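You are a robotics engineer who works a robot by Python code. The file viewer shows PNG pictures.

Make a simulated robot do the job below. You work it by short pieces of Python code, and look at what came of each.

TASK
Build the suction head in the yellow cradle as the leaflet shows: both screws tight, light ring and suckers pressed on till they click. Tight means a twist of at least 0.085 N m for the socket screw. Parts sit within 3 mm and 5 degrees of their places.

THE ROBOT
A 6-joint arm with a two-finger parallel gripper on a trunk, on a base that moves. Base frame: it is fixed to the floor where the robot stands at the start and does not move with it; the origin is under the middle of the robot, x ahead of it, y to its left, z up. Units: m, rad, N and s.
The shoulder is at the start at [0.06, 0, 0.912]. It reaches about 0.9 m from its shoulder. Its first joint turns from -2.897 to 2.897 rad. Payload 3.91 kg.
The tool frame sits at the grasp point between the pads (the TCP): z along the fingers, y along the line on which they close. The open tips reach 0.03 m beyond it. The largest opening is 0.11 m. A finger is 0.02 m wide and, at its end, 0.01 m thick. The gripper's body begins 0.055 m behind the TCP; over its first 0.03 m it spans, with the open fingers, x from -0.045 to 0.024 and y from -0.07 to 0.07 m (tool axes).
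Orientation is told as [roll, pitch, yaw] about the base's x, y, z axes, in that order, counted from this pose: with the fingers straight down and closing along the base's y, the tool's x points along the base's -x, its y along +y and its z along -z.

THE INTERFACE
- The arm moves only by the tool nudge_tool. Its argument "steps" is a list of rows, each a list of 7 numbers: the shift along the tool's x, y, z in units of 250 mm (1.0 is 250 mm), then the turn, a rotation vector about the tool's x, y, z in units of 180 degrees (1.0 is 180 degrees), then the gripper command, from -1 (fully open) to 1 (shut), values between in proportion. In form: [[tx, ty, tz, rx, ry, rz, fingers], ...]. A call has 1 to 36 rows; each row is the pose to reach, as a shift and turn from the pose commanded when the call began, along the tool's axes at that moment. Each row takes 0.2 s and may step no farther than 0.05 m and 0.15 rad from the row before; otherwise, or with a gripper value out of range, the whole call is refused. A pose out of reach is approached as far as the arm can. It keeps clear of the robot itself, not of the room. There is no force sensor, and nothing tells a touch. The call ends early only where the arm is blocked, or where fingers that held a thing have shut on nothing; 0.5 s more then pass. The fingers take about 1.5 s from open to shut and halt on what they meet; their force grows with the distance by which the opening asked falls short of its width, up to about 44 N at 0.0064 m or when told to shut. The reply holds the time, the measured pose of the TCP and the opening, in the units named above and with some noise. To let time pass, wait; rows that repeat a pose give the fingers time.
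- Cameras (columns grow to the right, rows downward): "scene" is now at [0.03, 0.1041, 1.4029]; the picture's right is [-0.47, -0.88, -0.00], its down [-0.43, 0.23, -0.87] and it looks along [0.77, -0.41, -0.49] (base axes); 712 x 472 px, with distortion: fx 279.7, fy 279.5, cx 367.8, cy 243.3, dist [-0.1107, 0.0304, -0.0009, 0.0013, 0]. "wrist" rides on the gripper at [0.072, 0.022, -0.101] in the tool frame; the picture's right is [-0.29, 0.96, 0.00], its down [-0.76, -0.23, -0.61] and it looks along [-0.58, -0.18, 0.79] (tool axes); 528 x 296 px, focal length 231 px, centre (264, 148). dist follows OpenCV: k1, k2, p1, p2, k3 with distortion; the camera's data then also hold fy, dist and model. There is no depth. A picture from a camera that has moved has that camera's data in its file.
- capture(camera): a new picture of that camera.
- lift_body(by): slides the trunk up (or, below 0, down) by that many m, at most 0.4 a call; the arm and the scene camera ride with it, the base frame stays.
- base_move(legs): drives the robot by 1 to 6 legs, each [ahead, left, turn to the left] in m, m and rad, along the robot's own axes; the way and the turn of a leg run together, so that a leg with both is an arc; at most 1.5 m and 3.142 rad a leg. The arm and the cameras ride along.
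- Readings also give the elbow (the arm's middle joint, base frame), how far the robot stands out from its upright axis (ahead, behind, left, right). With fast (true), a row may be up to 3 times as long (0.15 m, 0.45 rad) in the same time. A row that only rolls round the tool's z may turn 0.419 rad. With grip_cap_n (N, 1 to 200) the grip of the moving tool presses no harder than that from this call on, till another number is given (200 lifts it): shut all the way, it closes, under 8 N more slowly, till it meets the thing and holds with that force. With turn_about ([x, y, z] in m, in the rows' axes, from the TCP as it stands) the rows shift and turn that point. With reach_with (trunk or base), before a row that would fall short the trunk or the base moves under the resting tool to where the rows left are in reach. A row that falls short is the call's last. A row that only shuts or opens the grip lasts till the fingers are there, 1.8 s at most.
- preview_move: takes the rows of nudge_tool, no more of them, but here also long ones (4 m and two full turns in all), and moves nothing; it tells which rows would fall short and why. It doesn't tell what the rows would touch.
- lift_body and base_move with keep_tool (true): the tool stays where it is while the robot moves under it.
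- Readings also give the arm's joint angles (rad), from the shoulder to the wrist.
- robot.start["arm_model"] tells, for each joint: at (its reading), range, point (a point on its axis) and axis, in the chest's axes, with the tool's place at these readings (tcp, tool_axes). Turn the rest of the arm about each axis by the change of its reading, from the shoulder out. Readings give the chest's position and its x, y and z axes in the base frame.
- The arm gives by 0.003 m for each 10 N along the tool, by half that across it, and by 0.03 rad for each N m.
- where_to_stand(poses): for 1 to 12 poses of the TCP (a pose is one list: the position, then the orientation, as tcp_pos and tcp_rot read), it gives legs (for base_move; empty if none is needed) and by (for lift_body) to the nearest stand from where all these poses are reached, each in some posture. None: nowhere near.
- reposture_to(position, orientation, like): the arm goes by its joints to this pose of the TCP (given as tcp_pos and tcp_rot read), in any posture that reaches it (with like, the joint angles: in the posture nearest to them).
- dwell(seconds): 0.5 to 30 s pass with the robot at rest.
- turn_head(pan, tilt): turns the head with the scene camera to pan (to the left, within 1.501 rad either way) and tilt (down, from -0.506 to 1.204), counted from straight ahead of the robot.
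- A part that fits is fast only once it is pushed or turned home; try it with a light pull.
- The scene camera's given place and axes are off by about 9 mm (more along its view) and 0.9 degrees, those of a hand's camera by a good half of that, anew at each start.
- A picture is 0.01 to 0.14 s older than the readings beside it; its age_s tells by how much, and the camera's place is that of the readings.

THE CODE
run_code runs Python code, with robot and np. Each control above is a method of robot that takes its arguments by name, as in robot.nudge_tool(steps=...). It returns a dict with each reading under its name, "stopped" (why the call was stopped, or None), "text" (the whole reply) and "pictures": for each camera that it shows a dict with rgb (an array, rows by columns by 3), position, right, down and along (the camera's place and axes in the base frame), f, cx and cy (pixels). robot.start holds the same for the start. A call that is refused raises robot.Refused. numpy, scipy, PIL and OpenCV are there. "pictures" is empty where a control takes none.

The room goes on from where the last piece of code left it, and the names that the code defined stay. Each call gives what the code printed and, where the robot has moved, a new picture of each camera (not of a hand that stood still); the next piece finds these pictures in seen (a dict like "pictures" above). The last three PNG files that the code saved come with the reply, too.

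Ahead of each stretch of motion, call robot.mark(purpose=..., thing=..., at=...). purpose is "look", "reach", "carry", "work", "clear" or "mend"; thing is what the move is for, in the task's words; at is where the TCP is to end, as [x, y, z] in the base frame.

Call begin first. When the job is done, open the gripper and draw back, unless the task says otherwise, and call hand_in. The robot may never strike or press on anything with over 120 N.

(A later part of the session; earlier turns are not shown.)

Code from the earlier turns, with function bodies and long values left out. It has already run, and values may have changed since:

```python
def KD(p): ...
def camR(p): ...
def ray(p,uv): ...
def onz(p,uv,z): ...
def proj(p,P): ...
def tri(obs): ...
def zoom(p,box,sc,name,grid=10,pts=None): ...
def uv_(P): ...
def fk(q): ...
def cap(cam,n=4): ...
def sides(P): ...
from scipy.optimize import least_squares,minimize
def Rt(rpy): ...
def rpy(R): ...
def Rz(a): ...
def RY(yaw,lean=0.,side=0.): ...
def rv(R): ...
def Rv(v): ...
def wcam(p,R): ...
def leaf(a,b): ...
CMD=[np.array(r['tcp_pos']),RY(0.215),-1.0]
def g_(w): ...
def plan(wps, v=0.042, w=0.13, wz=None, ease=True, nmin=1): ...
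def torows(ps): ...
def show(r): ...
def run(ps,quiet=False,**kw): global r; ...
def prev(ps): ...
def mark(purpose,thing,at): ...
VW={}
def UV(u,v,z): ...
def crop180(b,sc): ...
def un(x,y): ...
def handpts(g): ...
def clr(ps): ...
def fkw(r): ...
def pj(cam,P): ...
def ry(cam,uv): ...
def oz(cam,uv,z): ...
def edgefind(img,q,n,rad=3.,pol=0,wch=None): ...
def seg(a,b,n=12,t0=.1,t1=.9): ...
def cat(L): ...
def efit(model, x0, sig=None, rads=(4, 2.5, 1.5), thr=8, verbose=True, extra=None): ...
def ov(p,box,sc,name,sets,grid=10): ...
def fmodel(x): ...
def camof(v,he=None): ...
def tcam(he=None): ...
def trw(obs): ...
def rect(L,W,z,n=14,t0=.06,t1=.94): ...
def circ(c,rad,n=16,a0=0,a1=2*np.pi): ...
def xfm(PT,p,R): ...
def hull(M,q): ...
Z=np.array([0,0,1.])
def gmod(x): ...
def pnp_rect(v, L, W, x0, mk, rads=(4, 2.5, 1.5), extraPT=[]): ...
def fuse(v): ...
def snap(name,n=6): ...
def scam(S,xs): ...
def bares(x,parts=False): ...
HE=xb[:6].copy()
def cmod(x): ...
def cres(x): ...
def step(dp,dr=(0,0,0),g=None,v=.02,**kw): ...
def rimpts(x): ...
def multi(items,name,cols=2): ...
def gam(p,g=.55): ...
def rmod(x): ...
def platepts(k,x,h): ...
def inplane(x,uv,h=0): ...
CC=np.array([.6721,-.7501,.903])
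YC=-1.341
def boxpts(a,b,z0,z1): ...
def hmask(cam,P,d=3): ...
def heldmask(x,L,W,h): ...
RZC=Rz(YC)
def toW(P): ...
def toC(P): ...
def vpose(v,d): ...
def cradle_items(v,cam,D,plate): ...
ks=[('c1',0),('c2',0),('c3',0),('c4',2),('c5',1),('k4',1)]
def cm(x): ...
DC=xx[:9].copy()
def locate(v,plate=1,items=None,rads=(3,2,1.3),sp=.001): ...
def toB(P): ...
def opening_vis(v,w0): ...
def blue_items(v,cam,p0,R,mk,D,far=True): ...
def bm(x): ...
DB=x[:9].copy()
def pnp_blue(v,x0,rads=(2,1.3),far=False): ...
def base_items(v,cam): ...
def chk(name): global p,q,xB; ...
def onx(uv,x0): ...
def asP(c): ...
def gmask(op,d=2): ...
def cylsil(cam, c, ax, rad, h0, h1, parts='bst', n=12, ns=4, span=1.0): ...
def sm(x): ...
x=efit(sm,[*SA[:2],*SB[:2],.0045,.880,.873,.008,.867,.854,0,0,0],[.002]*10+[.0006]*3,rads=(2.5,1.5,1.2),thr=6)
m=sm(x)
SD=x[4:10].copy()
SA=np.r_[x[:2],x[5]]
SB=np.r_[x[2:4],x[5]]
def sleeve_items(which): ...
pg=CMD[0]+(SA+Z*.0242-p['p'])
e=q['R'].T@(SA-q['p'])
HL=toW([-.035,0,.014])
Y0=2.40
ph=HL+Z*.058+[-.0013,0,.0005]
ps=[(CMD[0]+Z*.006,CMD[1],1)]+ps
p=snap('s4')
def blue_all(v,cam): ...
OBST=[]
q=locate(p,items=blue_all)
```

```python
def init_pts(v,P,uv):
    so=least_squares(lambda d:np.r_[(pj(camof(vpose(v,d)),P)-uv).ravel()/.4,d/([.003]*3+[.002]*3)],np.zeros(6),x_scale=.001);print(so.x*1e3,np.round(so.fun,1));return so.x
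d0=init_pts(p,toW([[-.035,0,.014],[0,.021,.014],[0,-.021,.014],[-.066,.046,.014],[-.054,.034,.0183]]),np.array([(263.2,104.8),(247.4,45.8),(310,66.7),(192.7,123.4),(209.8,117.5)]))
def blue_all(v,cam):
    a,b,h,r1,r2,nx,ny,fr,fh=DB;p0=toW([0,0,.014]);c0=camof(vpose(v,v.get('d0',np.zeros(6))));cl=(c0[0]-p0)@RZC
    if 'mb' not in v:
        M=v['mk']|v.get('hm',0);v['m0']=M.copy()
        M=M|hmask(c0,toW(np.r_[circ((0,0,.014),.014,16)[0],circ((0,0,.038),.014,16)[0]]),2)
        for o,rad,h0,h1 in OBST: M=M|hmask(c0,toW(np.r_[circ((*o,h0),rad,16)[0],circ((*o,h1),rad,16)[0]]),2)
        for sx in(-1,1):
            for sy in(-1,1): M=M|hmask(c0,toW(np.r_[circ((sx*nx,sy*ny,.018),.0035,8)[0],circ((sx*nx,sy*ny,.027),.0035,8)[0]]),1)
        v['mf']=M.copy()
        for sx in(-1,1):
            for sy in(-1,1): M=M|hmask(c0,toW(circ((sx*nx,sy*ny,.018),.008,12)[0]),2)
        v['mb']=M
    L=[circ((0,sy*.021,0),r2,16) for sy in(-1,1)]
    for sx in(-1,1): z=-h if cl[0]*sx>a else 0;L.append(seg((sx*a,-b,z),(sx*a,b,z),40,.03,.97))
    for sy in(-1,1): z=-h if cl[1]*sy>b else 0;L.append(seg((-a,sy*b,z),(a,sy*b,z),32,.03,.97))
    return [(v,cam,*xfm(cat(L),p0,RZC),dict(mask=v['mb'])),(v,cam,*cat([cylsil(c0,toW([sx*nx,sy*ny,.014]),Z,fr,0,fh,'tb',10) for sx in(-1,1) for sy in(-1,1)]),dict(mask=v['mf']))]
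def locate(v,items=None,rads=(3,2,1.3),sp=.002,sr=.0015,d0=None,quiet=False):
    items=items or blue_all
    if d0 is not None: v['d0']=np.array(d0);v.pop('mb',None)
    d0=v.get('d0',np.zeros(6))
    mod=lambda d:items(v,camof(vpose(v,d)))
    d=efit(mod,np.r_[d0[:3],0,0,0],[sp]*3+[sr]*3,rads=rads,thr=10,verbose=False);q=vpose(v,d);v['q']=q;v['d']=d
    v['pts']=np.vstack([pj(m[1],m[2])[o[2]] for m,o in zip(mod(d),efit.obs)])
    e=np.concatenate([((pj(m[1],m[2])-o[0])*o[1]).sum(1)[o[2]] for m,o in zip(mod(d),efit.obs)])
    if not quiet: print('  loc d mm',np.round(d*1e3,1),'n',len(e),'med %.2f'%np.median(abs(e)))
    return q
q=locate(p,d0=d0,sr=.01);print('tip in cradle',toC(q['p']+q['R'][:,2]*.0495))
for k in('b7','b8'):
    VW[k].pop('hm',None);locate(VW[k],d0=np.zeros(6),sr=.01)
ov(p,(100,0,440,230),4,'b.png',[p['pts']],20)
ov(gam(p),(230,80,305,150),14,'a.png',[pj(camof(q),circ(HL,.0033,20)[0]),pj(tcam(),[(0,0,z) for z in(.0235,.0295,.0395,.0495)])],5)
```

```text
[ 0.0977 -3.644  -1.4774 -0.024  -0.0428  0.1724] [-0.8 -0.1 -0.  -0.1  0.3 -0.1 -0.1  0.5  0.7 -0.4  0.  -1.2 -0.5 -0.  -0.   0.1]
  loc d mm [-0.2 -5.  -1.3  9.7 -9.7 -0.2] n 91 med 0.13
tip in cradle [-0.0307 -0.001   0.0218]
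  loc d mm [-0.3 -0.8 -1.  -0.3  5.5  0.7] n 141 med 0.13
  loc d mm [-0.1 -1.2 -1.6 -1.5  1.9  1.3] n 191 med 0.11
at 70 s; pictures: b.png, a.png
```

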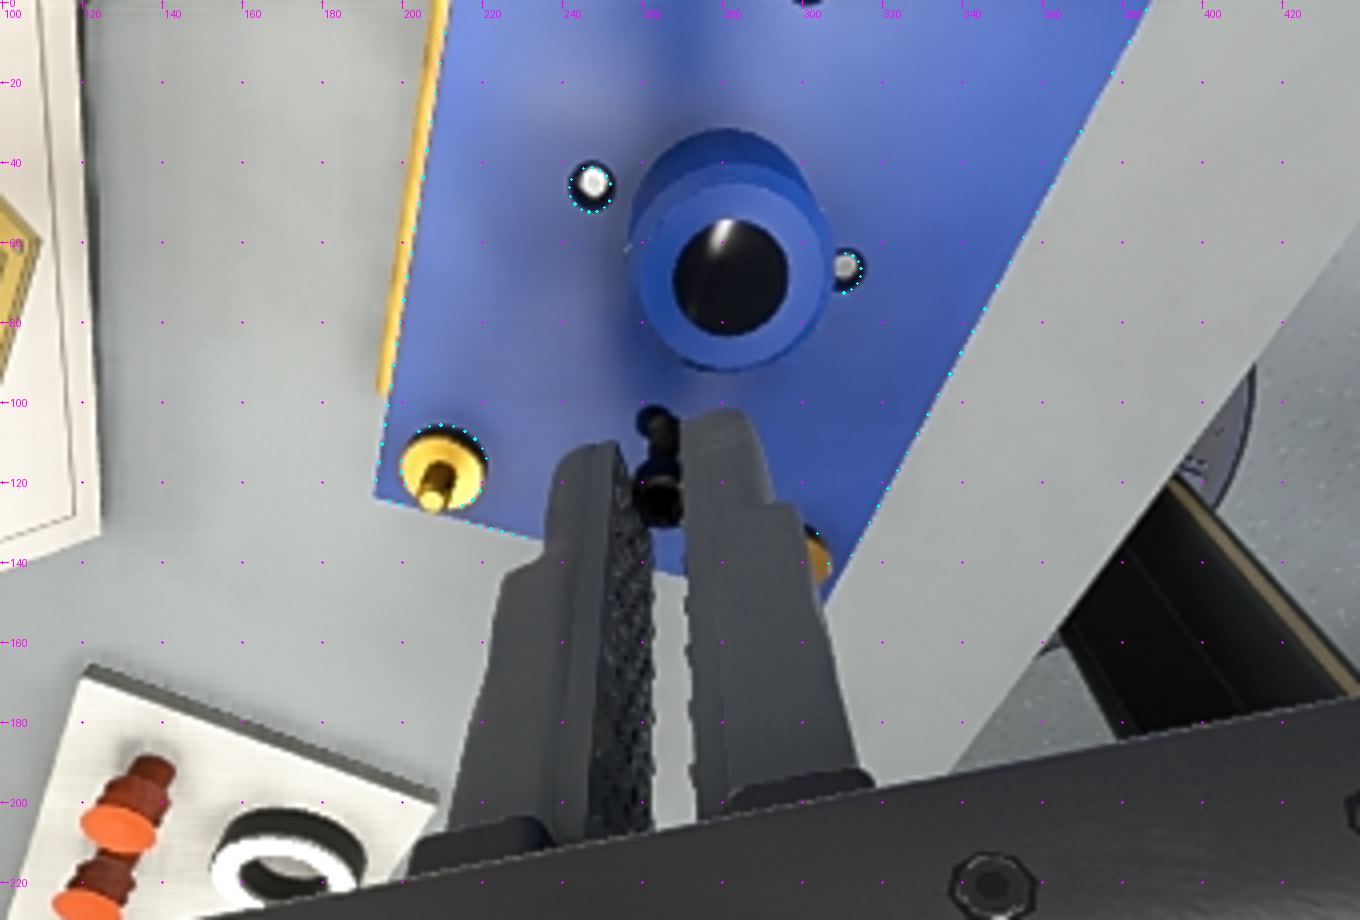

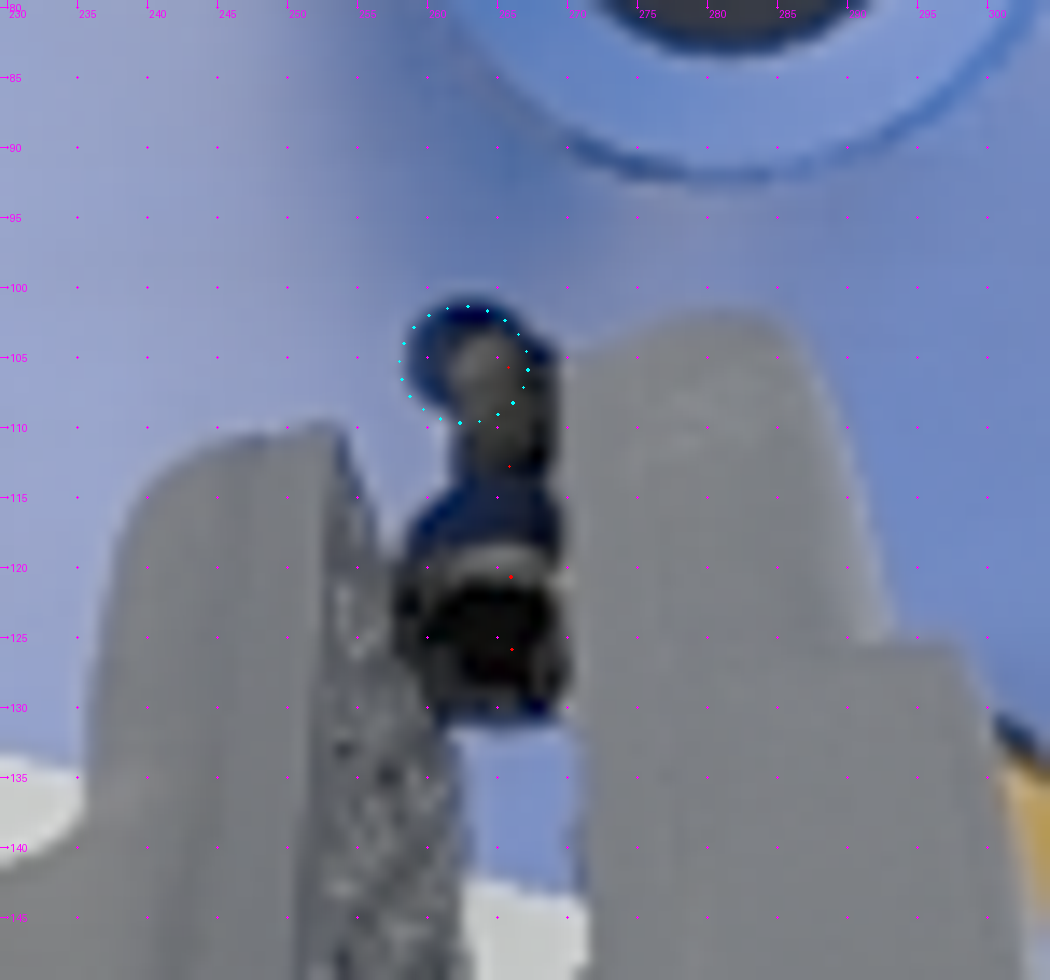

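```python
q=locate(p,d0=d0)
print('base corner by q',toC(oz(camof(q),[(193.5,97.5)],CC[2]-.0499)),'raw',toC(oz(camof(p),[(193.5,97.5)],CC[2]-.0499)))
multi([(p,(105,155,215,240),7),(VW['s1'],(68,0,178,85),7),(VW['s1'],(100,110,210,195),7),(VW['s1'],(300,50,410,135),7)],'a.png')
multi([(VW['s2'],(35,0,145,85),7),(VW['s2'],(300,70,410,155),7),(VW['s2'],(20,125,130,210),7),(p,(100,70,210,155),7)],'b.png')
```

```text
loc d mm [ 0.3 -4.6 -1.4  7.  -1.5  0.6] n 92 med 0.14
base corner by q [[-0.0786  0.0596 -0.0499]] raw [[-0.0828  0.0602 -0.0499]]
at 70 s; pictures: a.png, b.png
```

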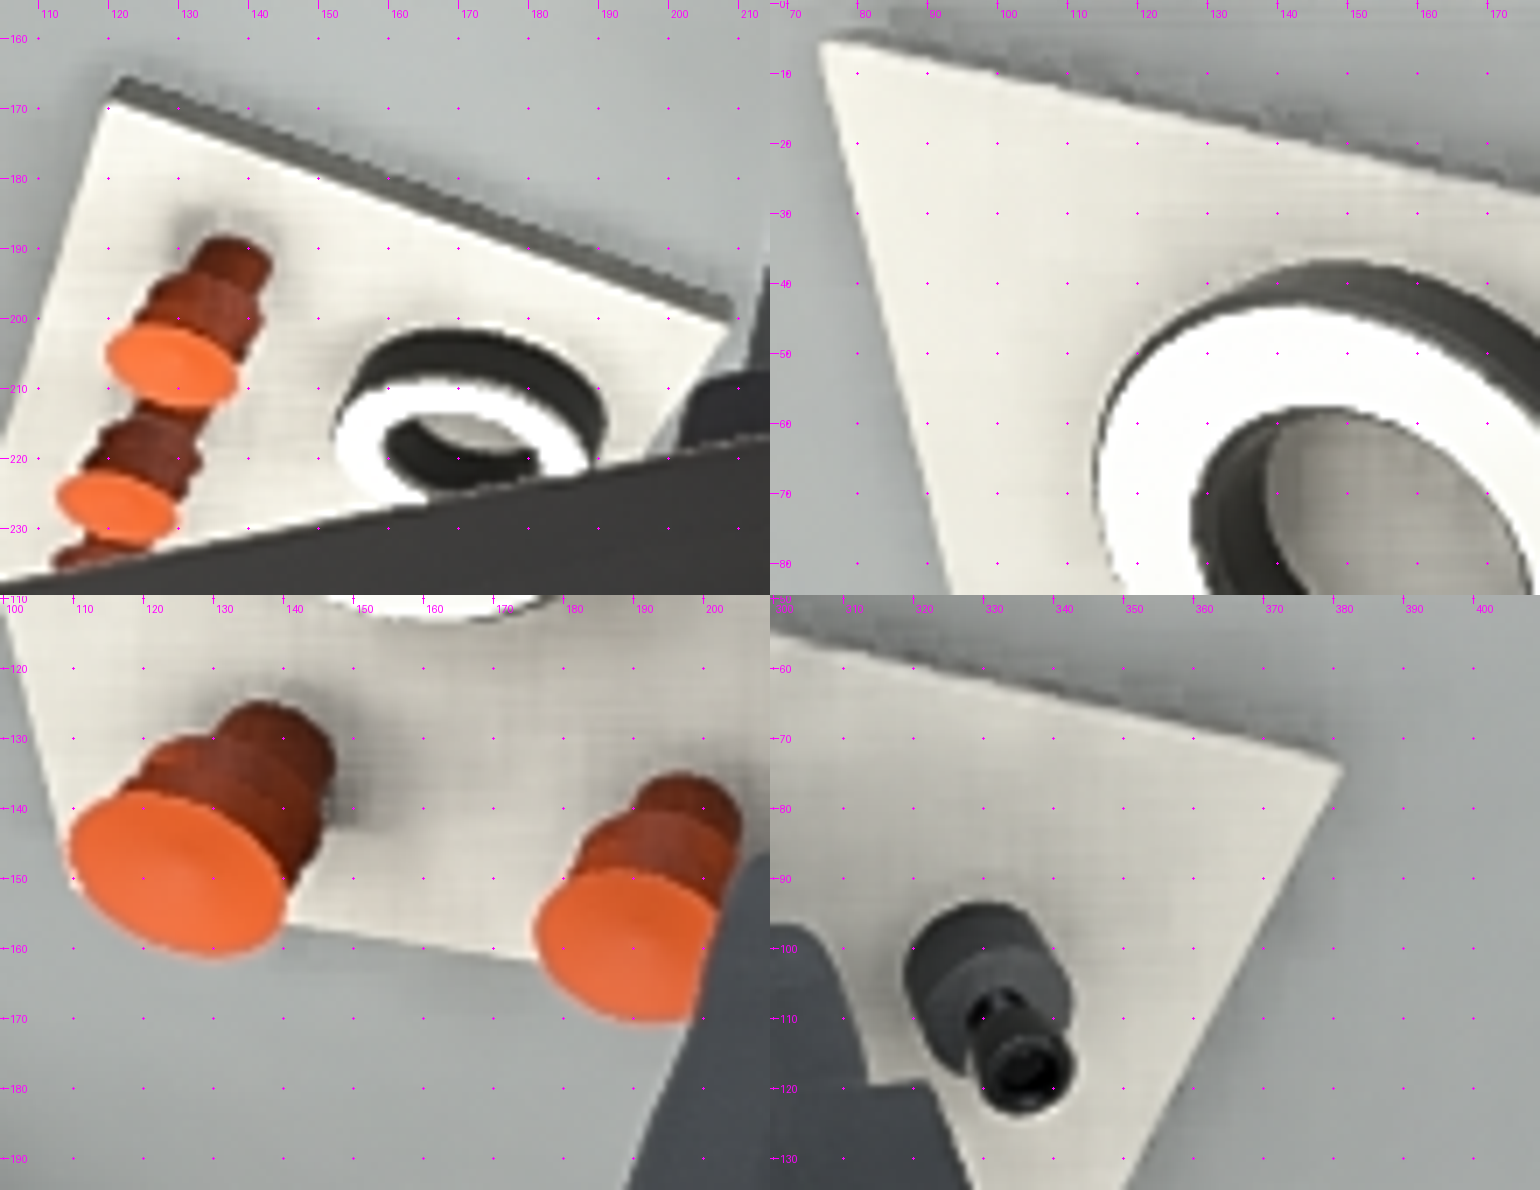

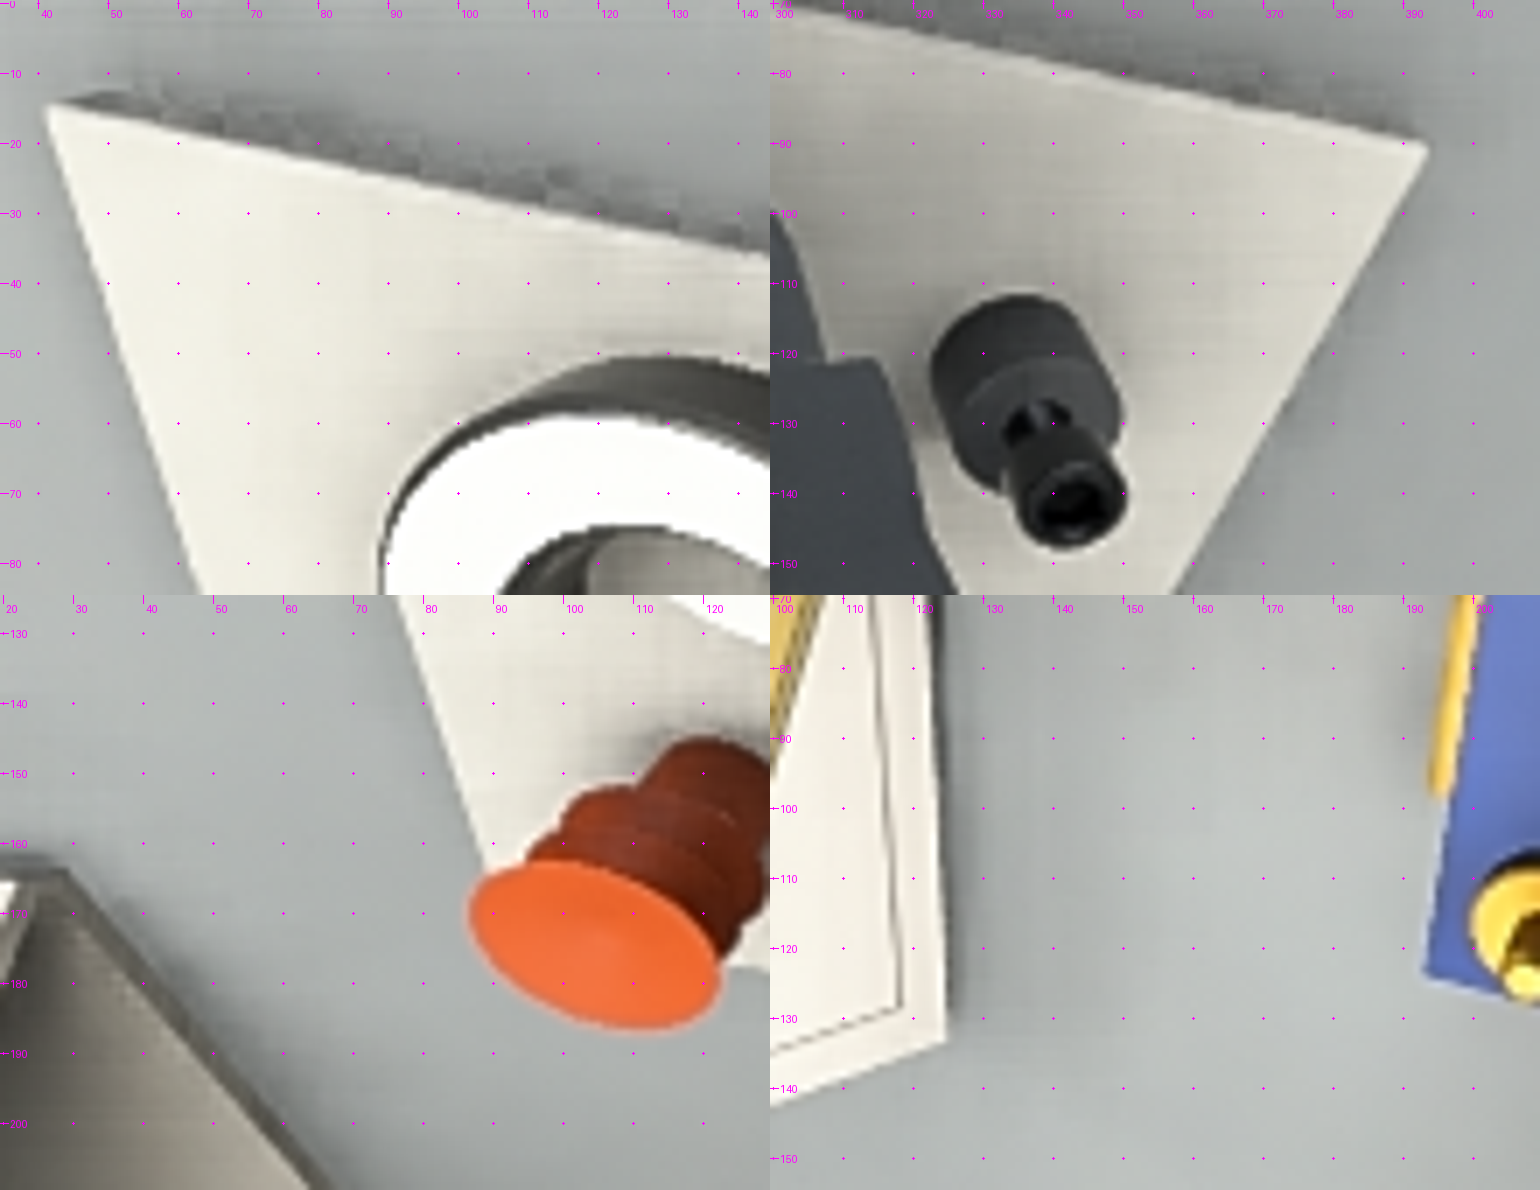

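```python
for k,v in VW.items(): v['mk']=gmask(v['r']['opening'])
# tray model
def tray_items(v,cam,T,D,suck=(0,1,2,3),ring=True):
    A,B,sx,sr,sh,rx,ry_,ri,rh=D;p0=T[:3];R=Rz(T[3])
    if 'mt' not in v:
        M=v['mk'].copy();c0=cam
        for (x_,y_,rad,h) in [(sx,.075-.05*i,.013,sh) for i in range(4)]+[(-.03,.075,.008,.028),(-.03,.025,.008,.028),(rx,ry_,.026,.013)]:
            P=np.r_[circ((x_,y_,0),rad,12)[0],circ((x_,y_,h),rad,12)[0]]@R.T+p0
            if (((P-c0[0])@c0[1])[:,2]>.02).all(): M|=hmask(c0,P,4)
        v['mt']=M
    cl=(cam[0]-p0)@R
    out=[(v,cam,*xfm(cat(rect(2*A,2*B,0,24,.02,.98)),p0,R),dict(mask=v['mt'],pol=-1))]
    if suck: out.append((v,cam,*xfm(cat([circ((sx,.075-.05*i,sh),sr,14) for i in suck]),p0,R),dict(mask=v['mk'])))
    if ring: out.append((v,cam,*xfm(circ((rx,ry_,rh),ri,20),p0,R),dict(mask=v['mk'],pol=1)))
    return out
tk=['w2','g1','g2','s1','s2','s3','s4']
def tm(x):
    out=[]
    for i,k in enumerate(tk): out+=tray_items(VW[k],camof(vpose(VW[k],x[13+6*i:19+6*i])),x[:4],x[4:13])
    return out
x0=np.r_[.6993,-.4153,.8555,-.005,.06,.105,.03,.0118,.0265,-.027,-.054,.0148,.012,np.zeros(42)];x0[-6:]=d0
import time;t0=time.time()
xt=efit(tm,x0,[.003]*3+[.01]+[.002]*9+([.001]*3+[.004]*3)*7,rads=(4,2.5,1.5),thr=10,verbose=False);print(time.time()-t0)
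print(xt[:13]);print(xt[13:].reshape(-1,6)*1e3);TT=xt[:4].copy();DT=xt[4:13].copy()
OB=[]
for m,o in zip(tm(xt),efit.obs):
    k=[k for k in VW if VW[k] is m[0]][0];OB.append((k,'tray',((m[2]-TT[:3])@Rz(TT[3]))[o[2]],o[0][o[2]],o[1][o[2]]))
    e=((pj(m[1],m[2])-o[0])*o[1]).sum(1)[o[2]];print(k,len(e),np.round(np.median(abs(e)),2) if len(e) else '',end=' | ')
```

```text
4.458311080932617
[ 0.6991 -0.4154  0.8551 -0.0061  0.0597  0.1048  0.0301  0.0114  0.0265 -0.025  -0.0549  0.0161  0.0138]
[[-0.1981 -0.9372  0.0679  0.5903 -0.7336  0.8518]
 [ 0.2149  0.5578 -0.3007 -3.1575  0.6958 -1.0191]
 [ 0.4439  0.3892 -0.5755 -3.1048  0.8699  0.6221]
 [-0.0924 -0.188   0.3913  0.71   -1.0628 -1.4302]
 [-0.5206 -0.4529 -0.0674  0.5745 -0.8095 -0.918 ]
 [-0.5596 -0.5609  0.0351  0.7214 -1.5614 -1.2439]
 [ 0.9272 -1.0303 -0.9958  4.1552 -0.3195 -2.1869]]
w2 18 0.05 | w2 4 0.11 | w2 20 0.41 | g1 39 0.04 | g1 30 0.08 | g1 20 0.31 | g2 17 0.04 | g2 24 0.13 | g2 3 0.09 | s1 64 0.06 | s1 35 0.1 | s1 20 0.08 | s2 59 0.06 | s2 32 0.11 | s2 20 0.13 | s3 64 0.05 | s3 26 0.1 | s3 20 0.1 | s4 40 0.05 | s4 23 0.14 | s4 11 0.13 |
at 70 s; pictures: none, as the robot has not moved
```

```python
def collect(k,obj,items,p0,yaw,**kw):
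    v=VW[k];q=locate(v,items=items,quiet=True,**kw)
    for m,o in zip(items(v,camof(q)),efit.obs):
        if o[2].any(): OB.append((k,obj,((m[2]-p0)@Rz(yaw))[o[2]],o[0][o[2]],o[1][o[2]]))
OB=[o for o in OB if o[1]=='tray']
for k,pl in ks+[('k5',1)]: collect(k,'cradle',lambda v,c:cradle_items(v,c,DC,pl),CC,YC,sr=.004)
for k in('b4','b5','b6'): collect(k,'cradle',base_items,CC,YC)
for k in('b7','b8','s4'): collect(k,'blue',blue_all,CC,YC,sr=.01)
for k in('g1','g2'): collect(k,'grey',lambda v,c:[(v,c,*xfm(cat(rect(.09,.056,0,20)),[.9033,-.2445,.863],Rz(-1.028)),dict(mask=v['mk']))],np.array([.9033,-.2445,.863]),-1.028,sr=.01)
for k in('k1','k2'): collect(k,'gask',lambda v,c:[(v,c,*xfm(cat(rect(.09,.056,0,20)[2:]+rect(.09,.056,0,20)[:1]+rect(.09,.056,-.002,20)[1:2]),[.5092,-.2031,.8632],Rz(-.209)),dict(mask=v['mk']))],np.array([.5092,-.2031,.8632]),-.209,sr=.01)
fv=[('w2',.11),('leaf',.11),('g1',.0816),('c5',.0797),('k1',.0797),('b1',.11),('s1',.0318),('s2',.0249)]
def fm2(x):
    out=[]
    for i,(k,_) in enumerate(fv):
        w=x[7+i]/2;hw=x[6];L=[]
        for sg in(-1,1):
            L+=[seg((hw,sg*w,.03),(hw,sg*w,-.03),14,.05,.95),seg((hw,sg*w,.03),(hw,sg*(w+.003),.03),2,.3,.9)]
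            if sg<0 or w>.03:L+=[seg((hw,sg*w,.03),(-hw,sg*w,.03),8),seg((-hw,sg*w,.03),(-hw,sg*w,-.018),14,.05,.95)]
        out.append((VW[k],tcam(x[:6]),*cat(L)))
    return out
xf2=efit(fm2,np.r_[HE,.0096,[w for _,w in fv]],[.004]*3+[.008]*3+[.001]+[.0001 if w==.11 else .001 for _,w in fv],rads=(2.5,1.5),thr=6);fobs=efit.obs
def globalfit(wf):
    vs=sorted({o[0] for o in OB});O0=dict(tray=TT,cradle=np.r_[CC,YC],blue=np.r_[CC,YC],grey=np.r_[.9033,-.2445,.863,-1.028],gask=np.r_[.5092,-.2031,.8632,-.209]);on=list(O0)
    def res(x):
        he=x[:6];O={n:O0[n]+x[15+4*i:19+4*i] for i,n in enumerate(on)};dv=x[35:].reshape(-1,6)
        cams={k:camof(vpose(VW[k],d),he) for k,d in zip(vs,dv)};RO={n:Rz(O[n][3]).T for n in on}
        o=np.concatenate([((pj(cams[k],P@RO[n]+O[n][:3])-e)*nn).sum(1) for k,n,P,e,nn in OB])
        o=np.sign(o)*np.sqrt(2*(np.sqrt(1+(o/.2)**2)-1))*.2/.5
        f=np.concatenate([((pj(m[1],m[2])-e)*n).sum(1)[ok] for m,(e,n,ok) in zip(fm2(x[:15]),fobs)]);f=np.sign(f)*np.sqrt(2*(np.sqrt(1+(f/.2)**2)-1))*.2*wf
        return np.r_[o,f,(dv/np.r_[[.0005]*3,[.0012]*3]).ravel(),(O['blue']-O['cradle'])/[.0005,.0005,.0005,.005],(x[6:15]-xf2[6:])/.0005,(he[2]-.0075)/.002]
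    so=least_squares(res,np.r_[xf2,np.zeros(20+6*len(vs))],x_scale=.001,max_nfev=8);x=so.x
    print('wf',wf,'HE',np.round(x[:7]*1e3,2),'cost',so.cost);print({n:np.round(x[15+4*i:19+4*i]*1e3,1).tolist() for i,n in enumerate(on)})
    print({k:np.round(d*1e3,1).tolist() for k,d in zip(vs,x[35:].reshape(-1,6)) if k in('s4','b8','b7','g1','w2','s1','c5')})
    print('axis pixel at z=.03',pj(tcam(x[:6]),[0,0,.03]),'old',pj(tcam(),[0,0,.03]));return x
t0=time.time();xa=globalfit(0.001);print(time.time()-t0);xa2=globalfit(1.)
```

```text
n 506 rms 0.30 med 0.12 
 x [-0.00232 -0.00174  0.00764  0.00725 -0.00561  0.00008  0.00959  0.11003  0.11006  0.08161  0.08019  0.08022  0.10979  0.03267  0.02582] 
 sd [0.00011 0.00009 0.00014 0.00102 0.0006  0.00043 0.00002 0.00008 0.00009 0.00009 0.00009 0.00008 0.0001  0.00008 0.00007]
wf 0.001 HE [-0.58 -1.66  6.8   5.93 -2.87 -1.24  9.59] cost 189.59761753997918
{'tray': [-1.0, 0.1, 0.6, 2.2], 'cradle': [0.0, 1.8, 1.4, 0.3], 'blue': [0.3, 2.6, 2.0, -0.8], 'grey': [-0.3, 1.1, 0.9, 5.9], 'gask': [-1.0, 0.6, 0.6, 0.3]}
{'b7': [-0.2, 0.2, 0.3, 0.3, 0.5, -0.1], 'b8': [0.0, -0.2, -0.2, -0.0, 0.0, -0.1], 'c5': [-0.2, -0.3, 0.2, 0.3, 0.7, 0.0], 'g1': [-0.6, -0.3, -0.1, -0.2, 0.3, 0.6], 's1': [0.4, 0.3, 0.1, 0.6, -0.0, -0.1], 's4': [-0.2, -0.3, -0.3, 0.9, -0.1, 0.1], 'w2': [0.1, -0.1, 0.1, 0.1, -0.3, -0.4]}
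axis pixel at z=.03 [[266.0524 121.839 ]] old [[265.9955 120.311 ]]
4.8468663692474365
wf 1.0 HE [-1.67 -1.8   6.89  6.4  -3.97 -0.23  9.67] cost 215.63359122832014
{'tray': [-0.4, -0.1, 0.5, 0.9], 'cradle': [-0.0, 0.9, 1.4, -1.1], 'blue': [0.2, 2.1, 2.0, -2.2], 'grey': [0.4, 0.4, 0.6, 4.4], 'gask': [-0.1, 0.1, 0.4, -1.1]}
{'b7': [-0.2, 0.7, 0.4, 0.3, 0.5, -0.0], 'b8': [-0.0, 0.3, -0.1, 0.0, -0.0, -0.0], 'c5': [-0.2, -0.2, 0.3, 0.3, 0.7, 0.0], 'g1': [-0.2, -0.0, -0.2, -0.2, 0.0, 0.5], 's1': [0.1, -0.0, 0.1, 0.5, -0.0, -0.2], 's4': [0.3, -1.5, -0.1, 1.1, -0.4, -0.4], 'w2': [-0.1, 0.0, 0.0, 0.3, 0.1, 0.5]}
axis pixel at z=.03 [[265.985  120.5247]] old [[265.9955 120.311 ]]
at 70 s; pictures: none, as the robot has not moved
```

```python
q=locate(p,d0=d0);TIP=np.array([.0002,-.0002,.0495])
e=q['p']+q['R']@TIP-HL;print(e)
TILT=Rv([.004,.001,0])
def RS(yaw): return TILT@RY(yaw)
p0=CMD[0].copy();dp=-e*[1,1,0]-(RS(Y0)-CMD[1])@TIP
mark('carry','first screw',p0+dp-Z*(e[2]+.014))
run([(p0+dp*.8-Z*.003,RS(Y0),1),(p0+dp-Z*(e[2]-.0015),RS(Y0),1)])
p=snap('s5');q=locate(p,d0=d0);e=q['p']+q['R']@TIP-HL;print('tip-hole mm',e*1e3)
ov(gam(p),(230,80,305,150),14,'a.png',[pj(camof(q),circ(HL,.0033,20)[0]),pj(tcam(),[(0,0,z) for z in(.0235,.0295,.0395,.0495)])],5)
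```

```text
loc d mm [ 0.3 -4.6 -1.4  7.  -1.5  0.6] n 92 med 0.14
[ 0.0004 -0.0042  0.0076]
t 70.3 tcp [0.6645, -0.712, 0.9696] [-0.001, -0.001, 2.4] open 0.0087 q [0.67, 0.555, 0.0, 1.527, 0.003, 1.058, -2.859] chest [0.2055, -0.5295, 1.0396] stop None
   meas-cmd mm [ 2.  -0.   0.2] mrad [-2.6 -0.9 -0. ]
s5 pose [ 0.6646 -0.712   0.9692] [-0.0015  0.0001  2.4007] -cmd mm [ 2.1  0.  -0.1] mrad [-2.9 -2.1  0.7]
  loc d mm [ 0.1 -4.5 -1.4  6.6 -1.4  1.2] n 92 med 0.10
tip-hole mm [ 0.9799 -0.0203  1.3372]
at 70 s; pictures: scene, wrist, a.png
```

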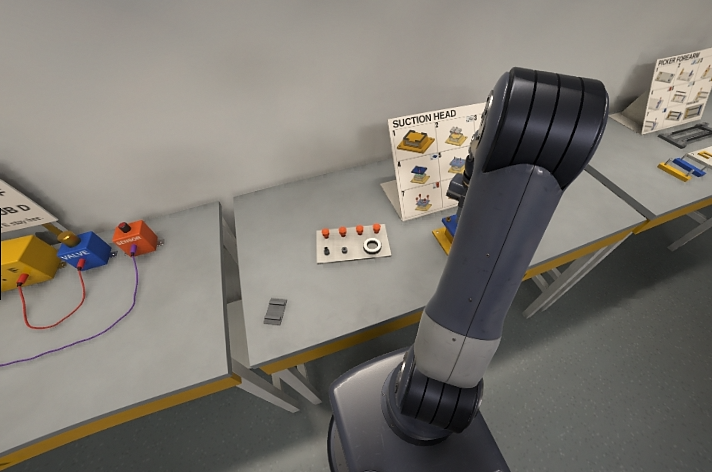

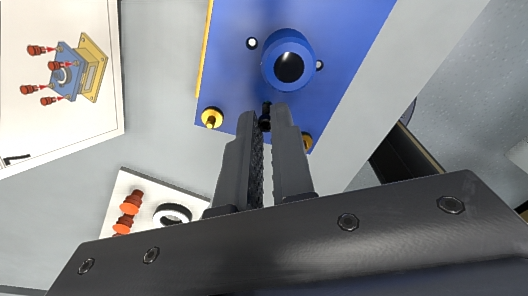

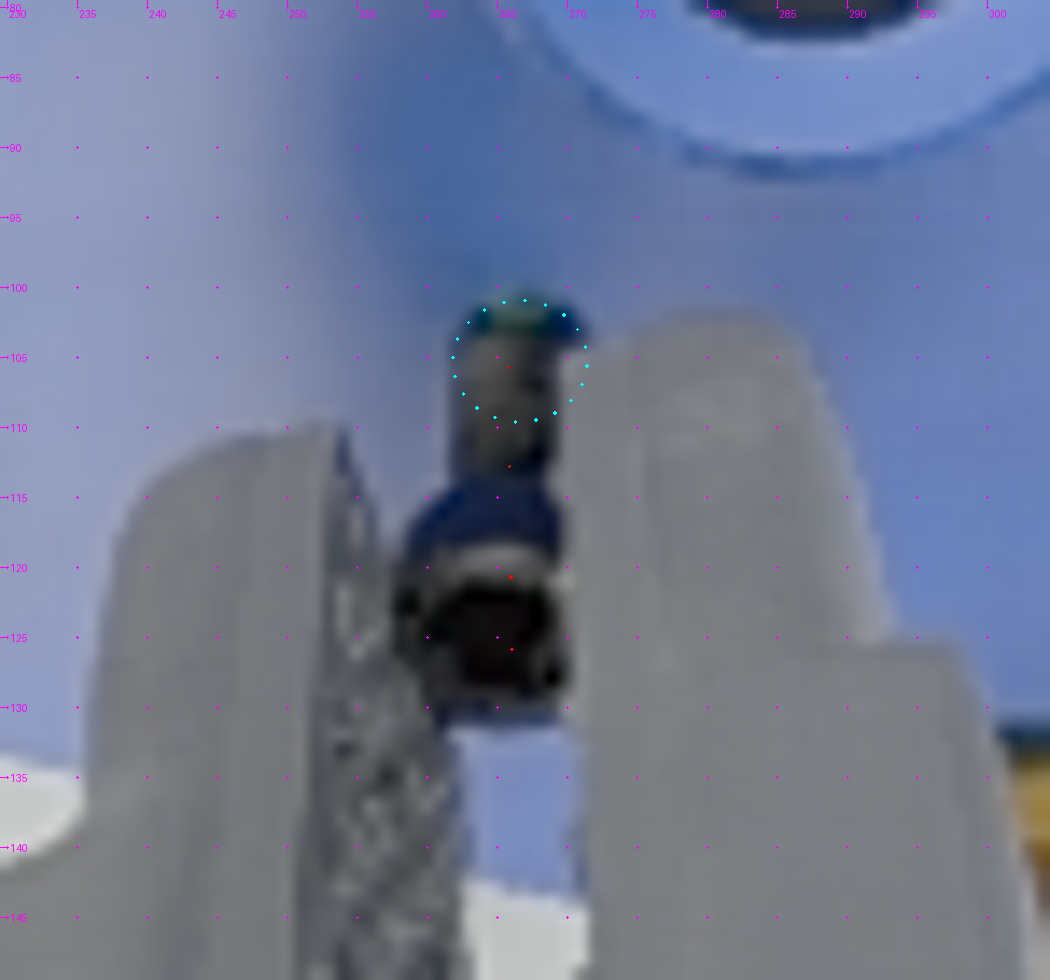

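```python
p0=CMD[0]+[-.0008,0,0]
run([(p0-Z*h,RS(Y0),1) for h in(.0005,.003,.0055)])
p=snap('s6');q=locate(p,d0=d0);e=q['p']+q['R']@TIP-HL;print('tip-hole mm',e*1e3)
if e[2]<-.003:
    p0=CMD[0]-e*[.5,.5,0];h=e[2]+.014+.001
    run([(p0-Z*h*f,RS(Y0),1) for f in(.3,.65,.88,1)])
    p=snap('s7');q=locate(p,d0=d0);e=q['p']+q['R']@TIP-HL;print('tip-hole mm',e*1e3)
multi([(gam(VW[k]),(240,90,295,145),12,[pj(camof(VW[k]['q']),circ(HL,.0033,20)[0])]) for k in('s6','s7') if k in VW],'a.png')
```

```text
t 71.2 tcp [0.6633, -0.7132, 0.9632] [-0.003, -0.001, 2.4] open 0.0087 q [0.674, 0.562, 0.0, 1.538, 0.003, 1.042, -2.861] chest [0.2055, -0.5295, 1.0396] stop None
   meas-cmd mm [ 1.6 -1.2 -0.7] mrad [-1.1 -2.3 -0. ]
s6 pose [ 0.6626 -0.7127  0.9633] [-0.0019 -0.0006  2.4005] -cmd mm [ 0.9 -0.7 -0.5] mrad [-2.2 -1.9  0.5]
  loc d mm [ 1.  -4.1 -1.1  6.  -0.9  0.2] n 98 med 0.09
tip-hole mm [-0.1538 -0.3508 -4.2295]
t 72.4 tcp [0.6617, -0.7143, 0.9528] [-0.003, -0.001, 2.4] open 0.0087 q [0.674, 0.578, 0.0, 1.55, 0.003, 1.012, -2.862] chest [0.2055, -0.5296, 1.0396] stop None
   meas-cmd mm [-0.1 -2.5 -0.3] mrad [-1.1 -2.3 -0. ]
s7 pose [ 0.6621 -0.7132  0.9528] [-0.002   0.0009  2.4006] -cmd mm [ 0.3 -1.4 -0.3] mrad [-3.2 -3.   0.5]
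  loc d mm [ 1.3 -3.5 -0.7  4.1 -1.6 -0.4] n 93 med 0.11
tip-hole mm [ -0.2629  -0.4336 -14.4178]
at 72 s; pictures: scene, wrist, a.png
```

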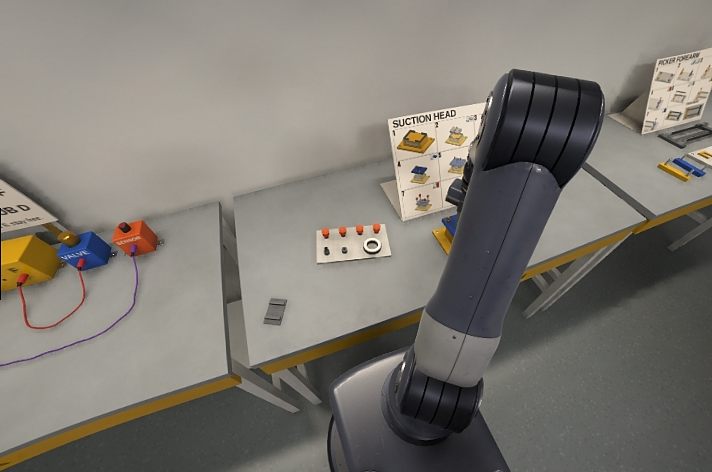

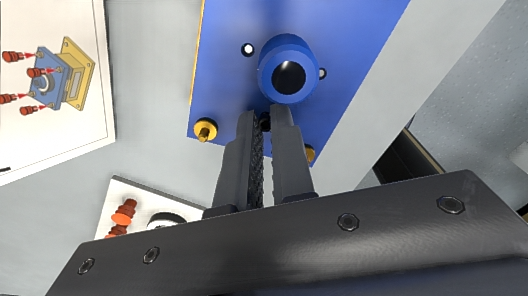

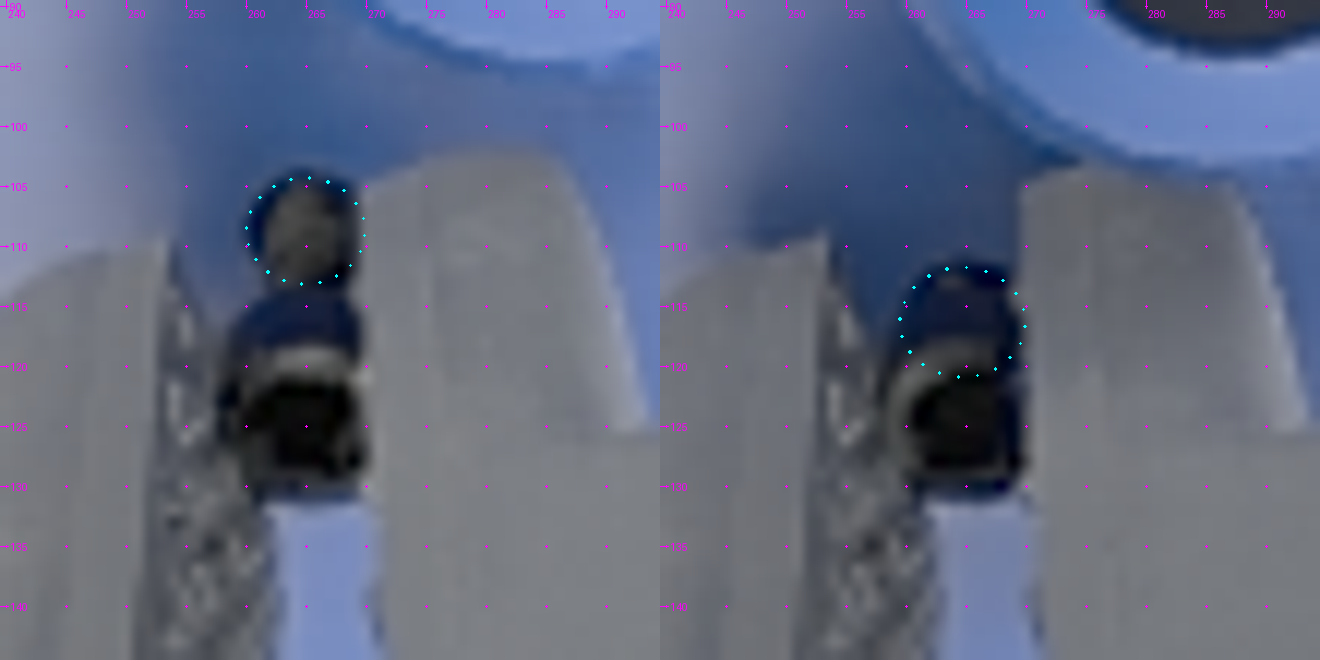

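```python
Y1=-3.36
def spinrows(p0,ya,yb,dz,g,w=.40,slow_end=False):
    L=abs(yb-ya)/w;n=int(np.ceil(L))
    while True:
        prof=np.minimum(1,np.minimum((np.arange(n)+1)/2.,(n-np.arange(n))/2.))
        if prof.sum()>=L:break
        n+=1
    f=np.cumsum(prof)/prof.sum();return [(p0+Z*dz*t,RS(ya+(yb-ya)*t),g) for t in f]
PA=CMD[0]+[.0006,-.0009,-.001]
mark('work','first screw',PA-Z*.001)
try:
    run([(PA,RS(Y0),1)]+spinrows(PA,Y0,Y1,-.0009,1,w=.36))
except robot.Refused as ex: print('refused',ex)
else:
    p=snap('s8');q=locate(p,d0=d0);e=q['p']+q['R']@TIP-HL;print('tip-hole mm',e*1e3)
    multi([(gam(VW[k]),(240,90,295,145),12,[pj(camof(VW[k]['q']),circ(HL,.0033,20)[0])]) for k in('s7','s8')],'a.png');ov(p,(100,0,440,230),4,'b.png',[p['pts']],20)
```

```text
t 76.3 tcp [0.6627, -0.7146, 0.9504] [0.0, -0.004, 2.919] open 0.0087 q [0.674, 0.586, 0.0, 1.541, 0.002, 1.019, 2.904] chest [0.2052, -0.5295, 1.0396] stop None
   meas-cmd mm [ 0.3 -1.9 -0.8] mrad [-3.1  2.9 -4.2]
s8 pose [ 0.6634 -0.7134  0.9512] [-0.0013 -0.0038  2.9186] -cmd mm [ 1.  -0.7 -0. ] mrad [-1.9  2.4 -4.6]
  loc d mm [ 0.6 -3.7 -1.1  9.   1.4 -4.9] n 114 med 0.15
tip-hole mm [ -0.0969  -0.3353 -16.3988]
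at 76 s; pictures: scene, wrist, a.png, b.png
```

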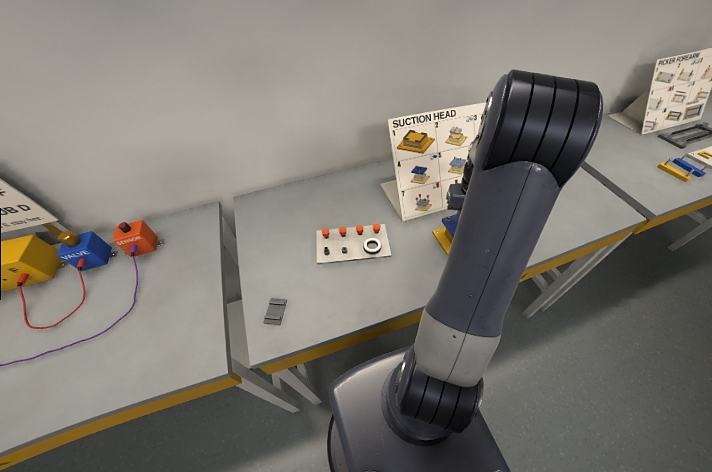

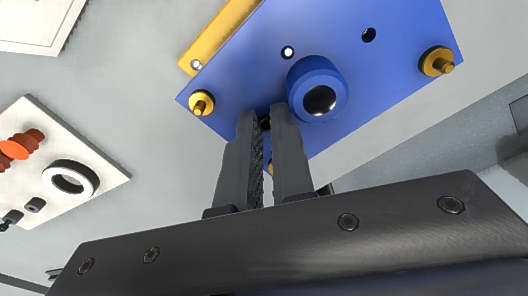

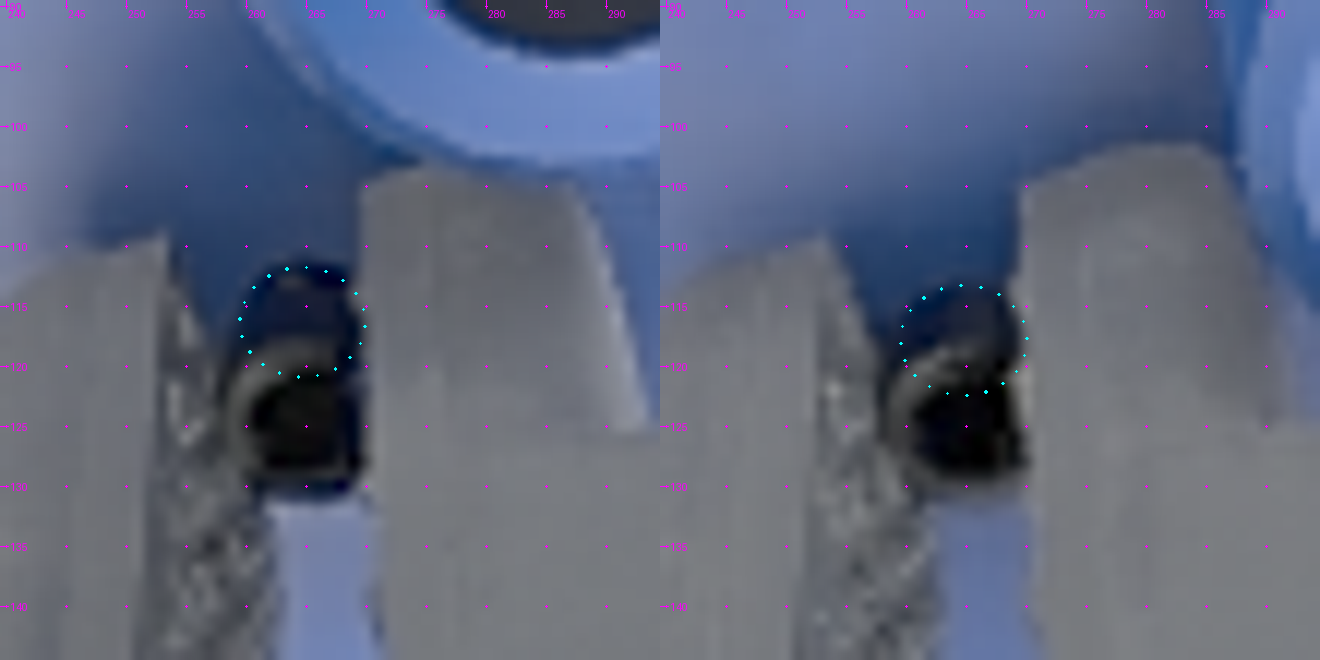

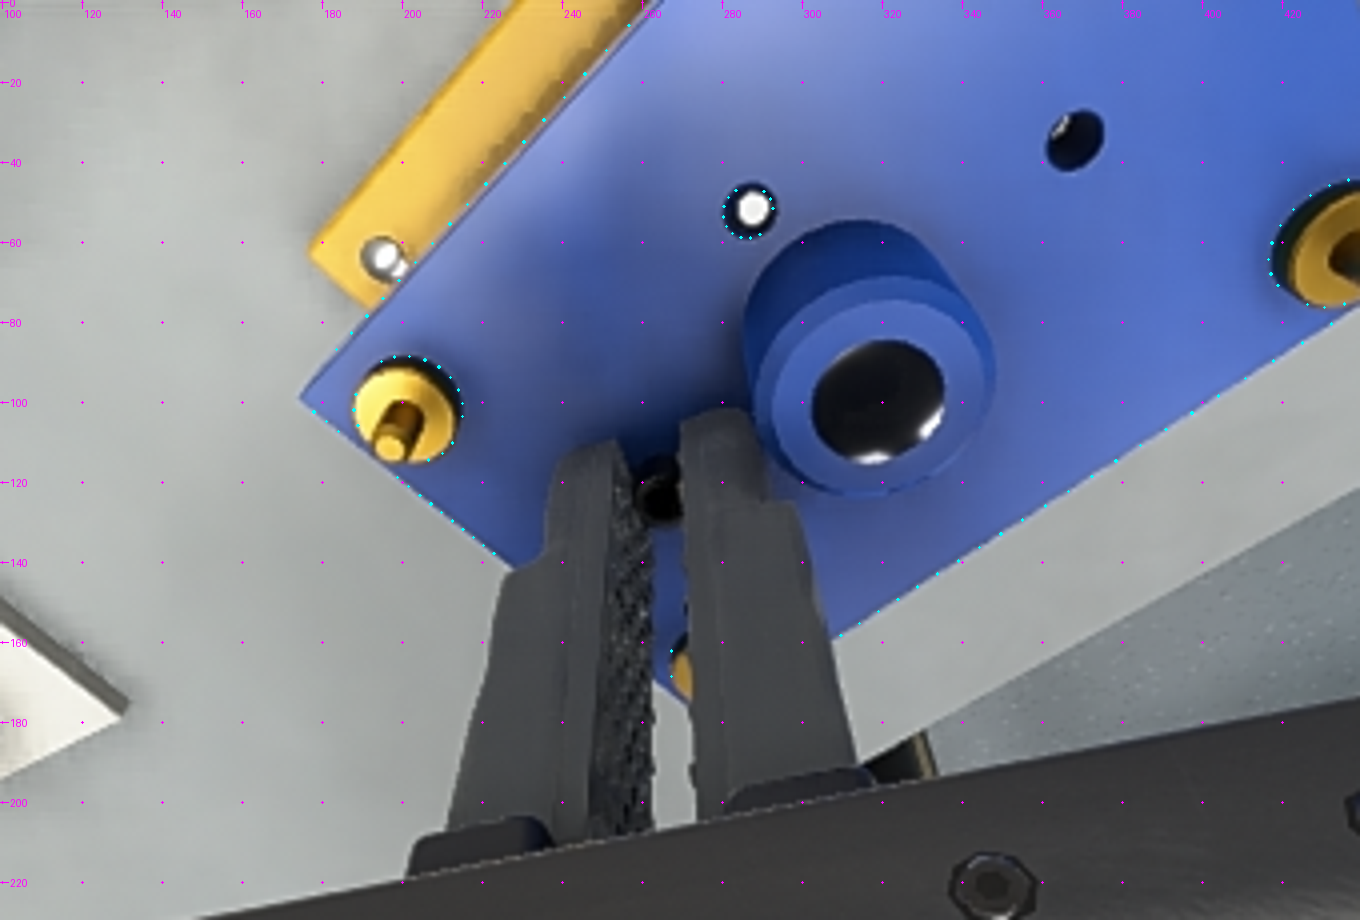

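```python
mark('work','first screw',CMD[0]+Z*.0016)
run([(CMD[0]+Z*.0016,CMD[1],1)])
p=snap('s9');q=locate(p,d0=d0);e=q['p']+q['R']@TIP-HL;print('tip-hole mm',e*1e3)
multi([(gam(VW[k]),b,8) for b in((240,40,330,135),(165,45,255,140)) for k in('s8','s9')],'a.png')
```

```text
t 76.6 tcp [0.6627, -0.7146, 0.9504] [-0.002, -0.004, 2.919] open 0.0087 q [0.674, 0.585, 0.0, 1.543, 0.002, 1.019, 2.904] chest [0.2055, -0.5298, 1.0395] stop None
   meas-cmd mm [ 0.3 -1.9 -2.4] mrad [-1.2  2.5 -4.2]
s9 pose [ 0.6633 -0.7134  0.9511] [-0.0022 -0.0043  2.9186] -cmd mm [ 0.9 -0.7 -1.7] mrad [-1.   2.7 -4.6]
  loc d mm [ 0.7 -3.6 -1.   7.8  1.  -5.6] n 112 med 0.15
tip-hole mm [ -0.1061  -0.338  -16.3947]
at 77 s; pictures: scene, wrist, a.png
```

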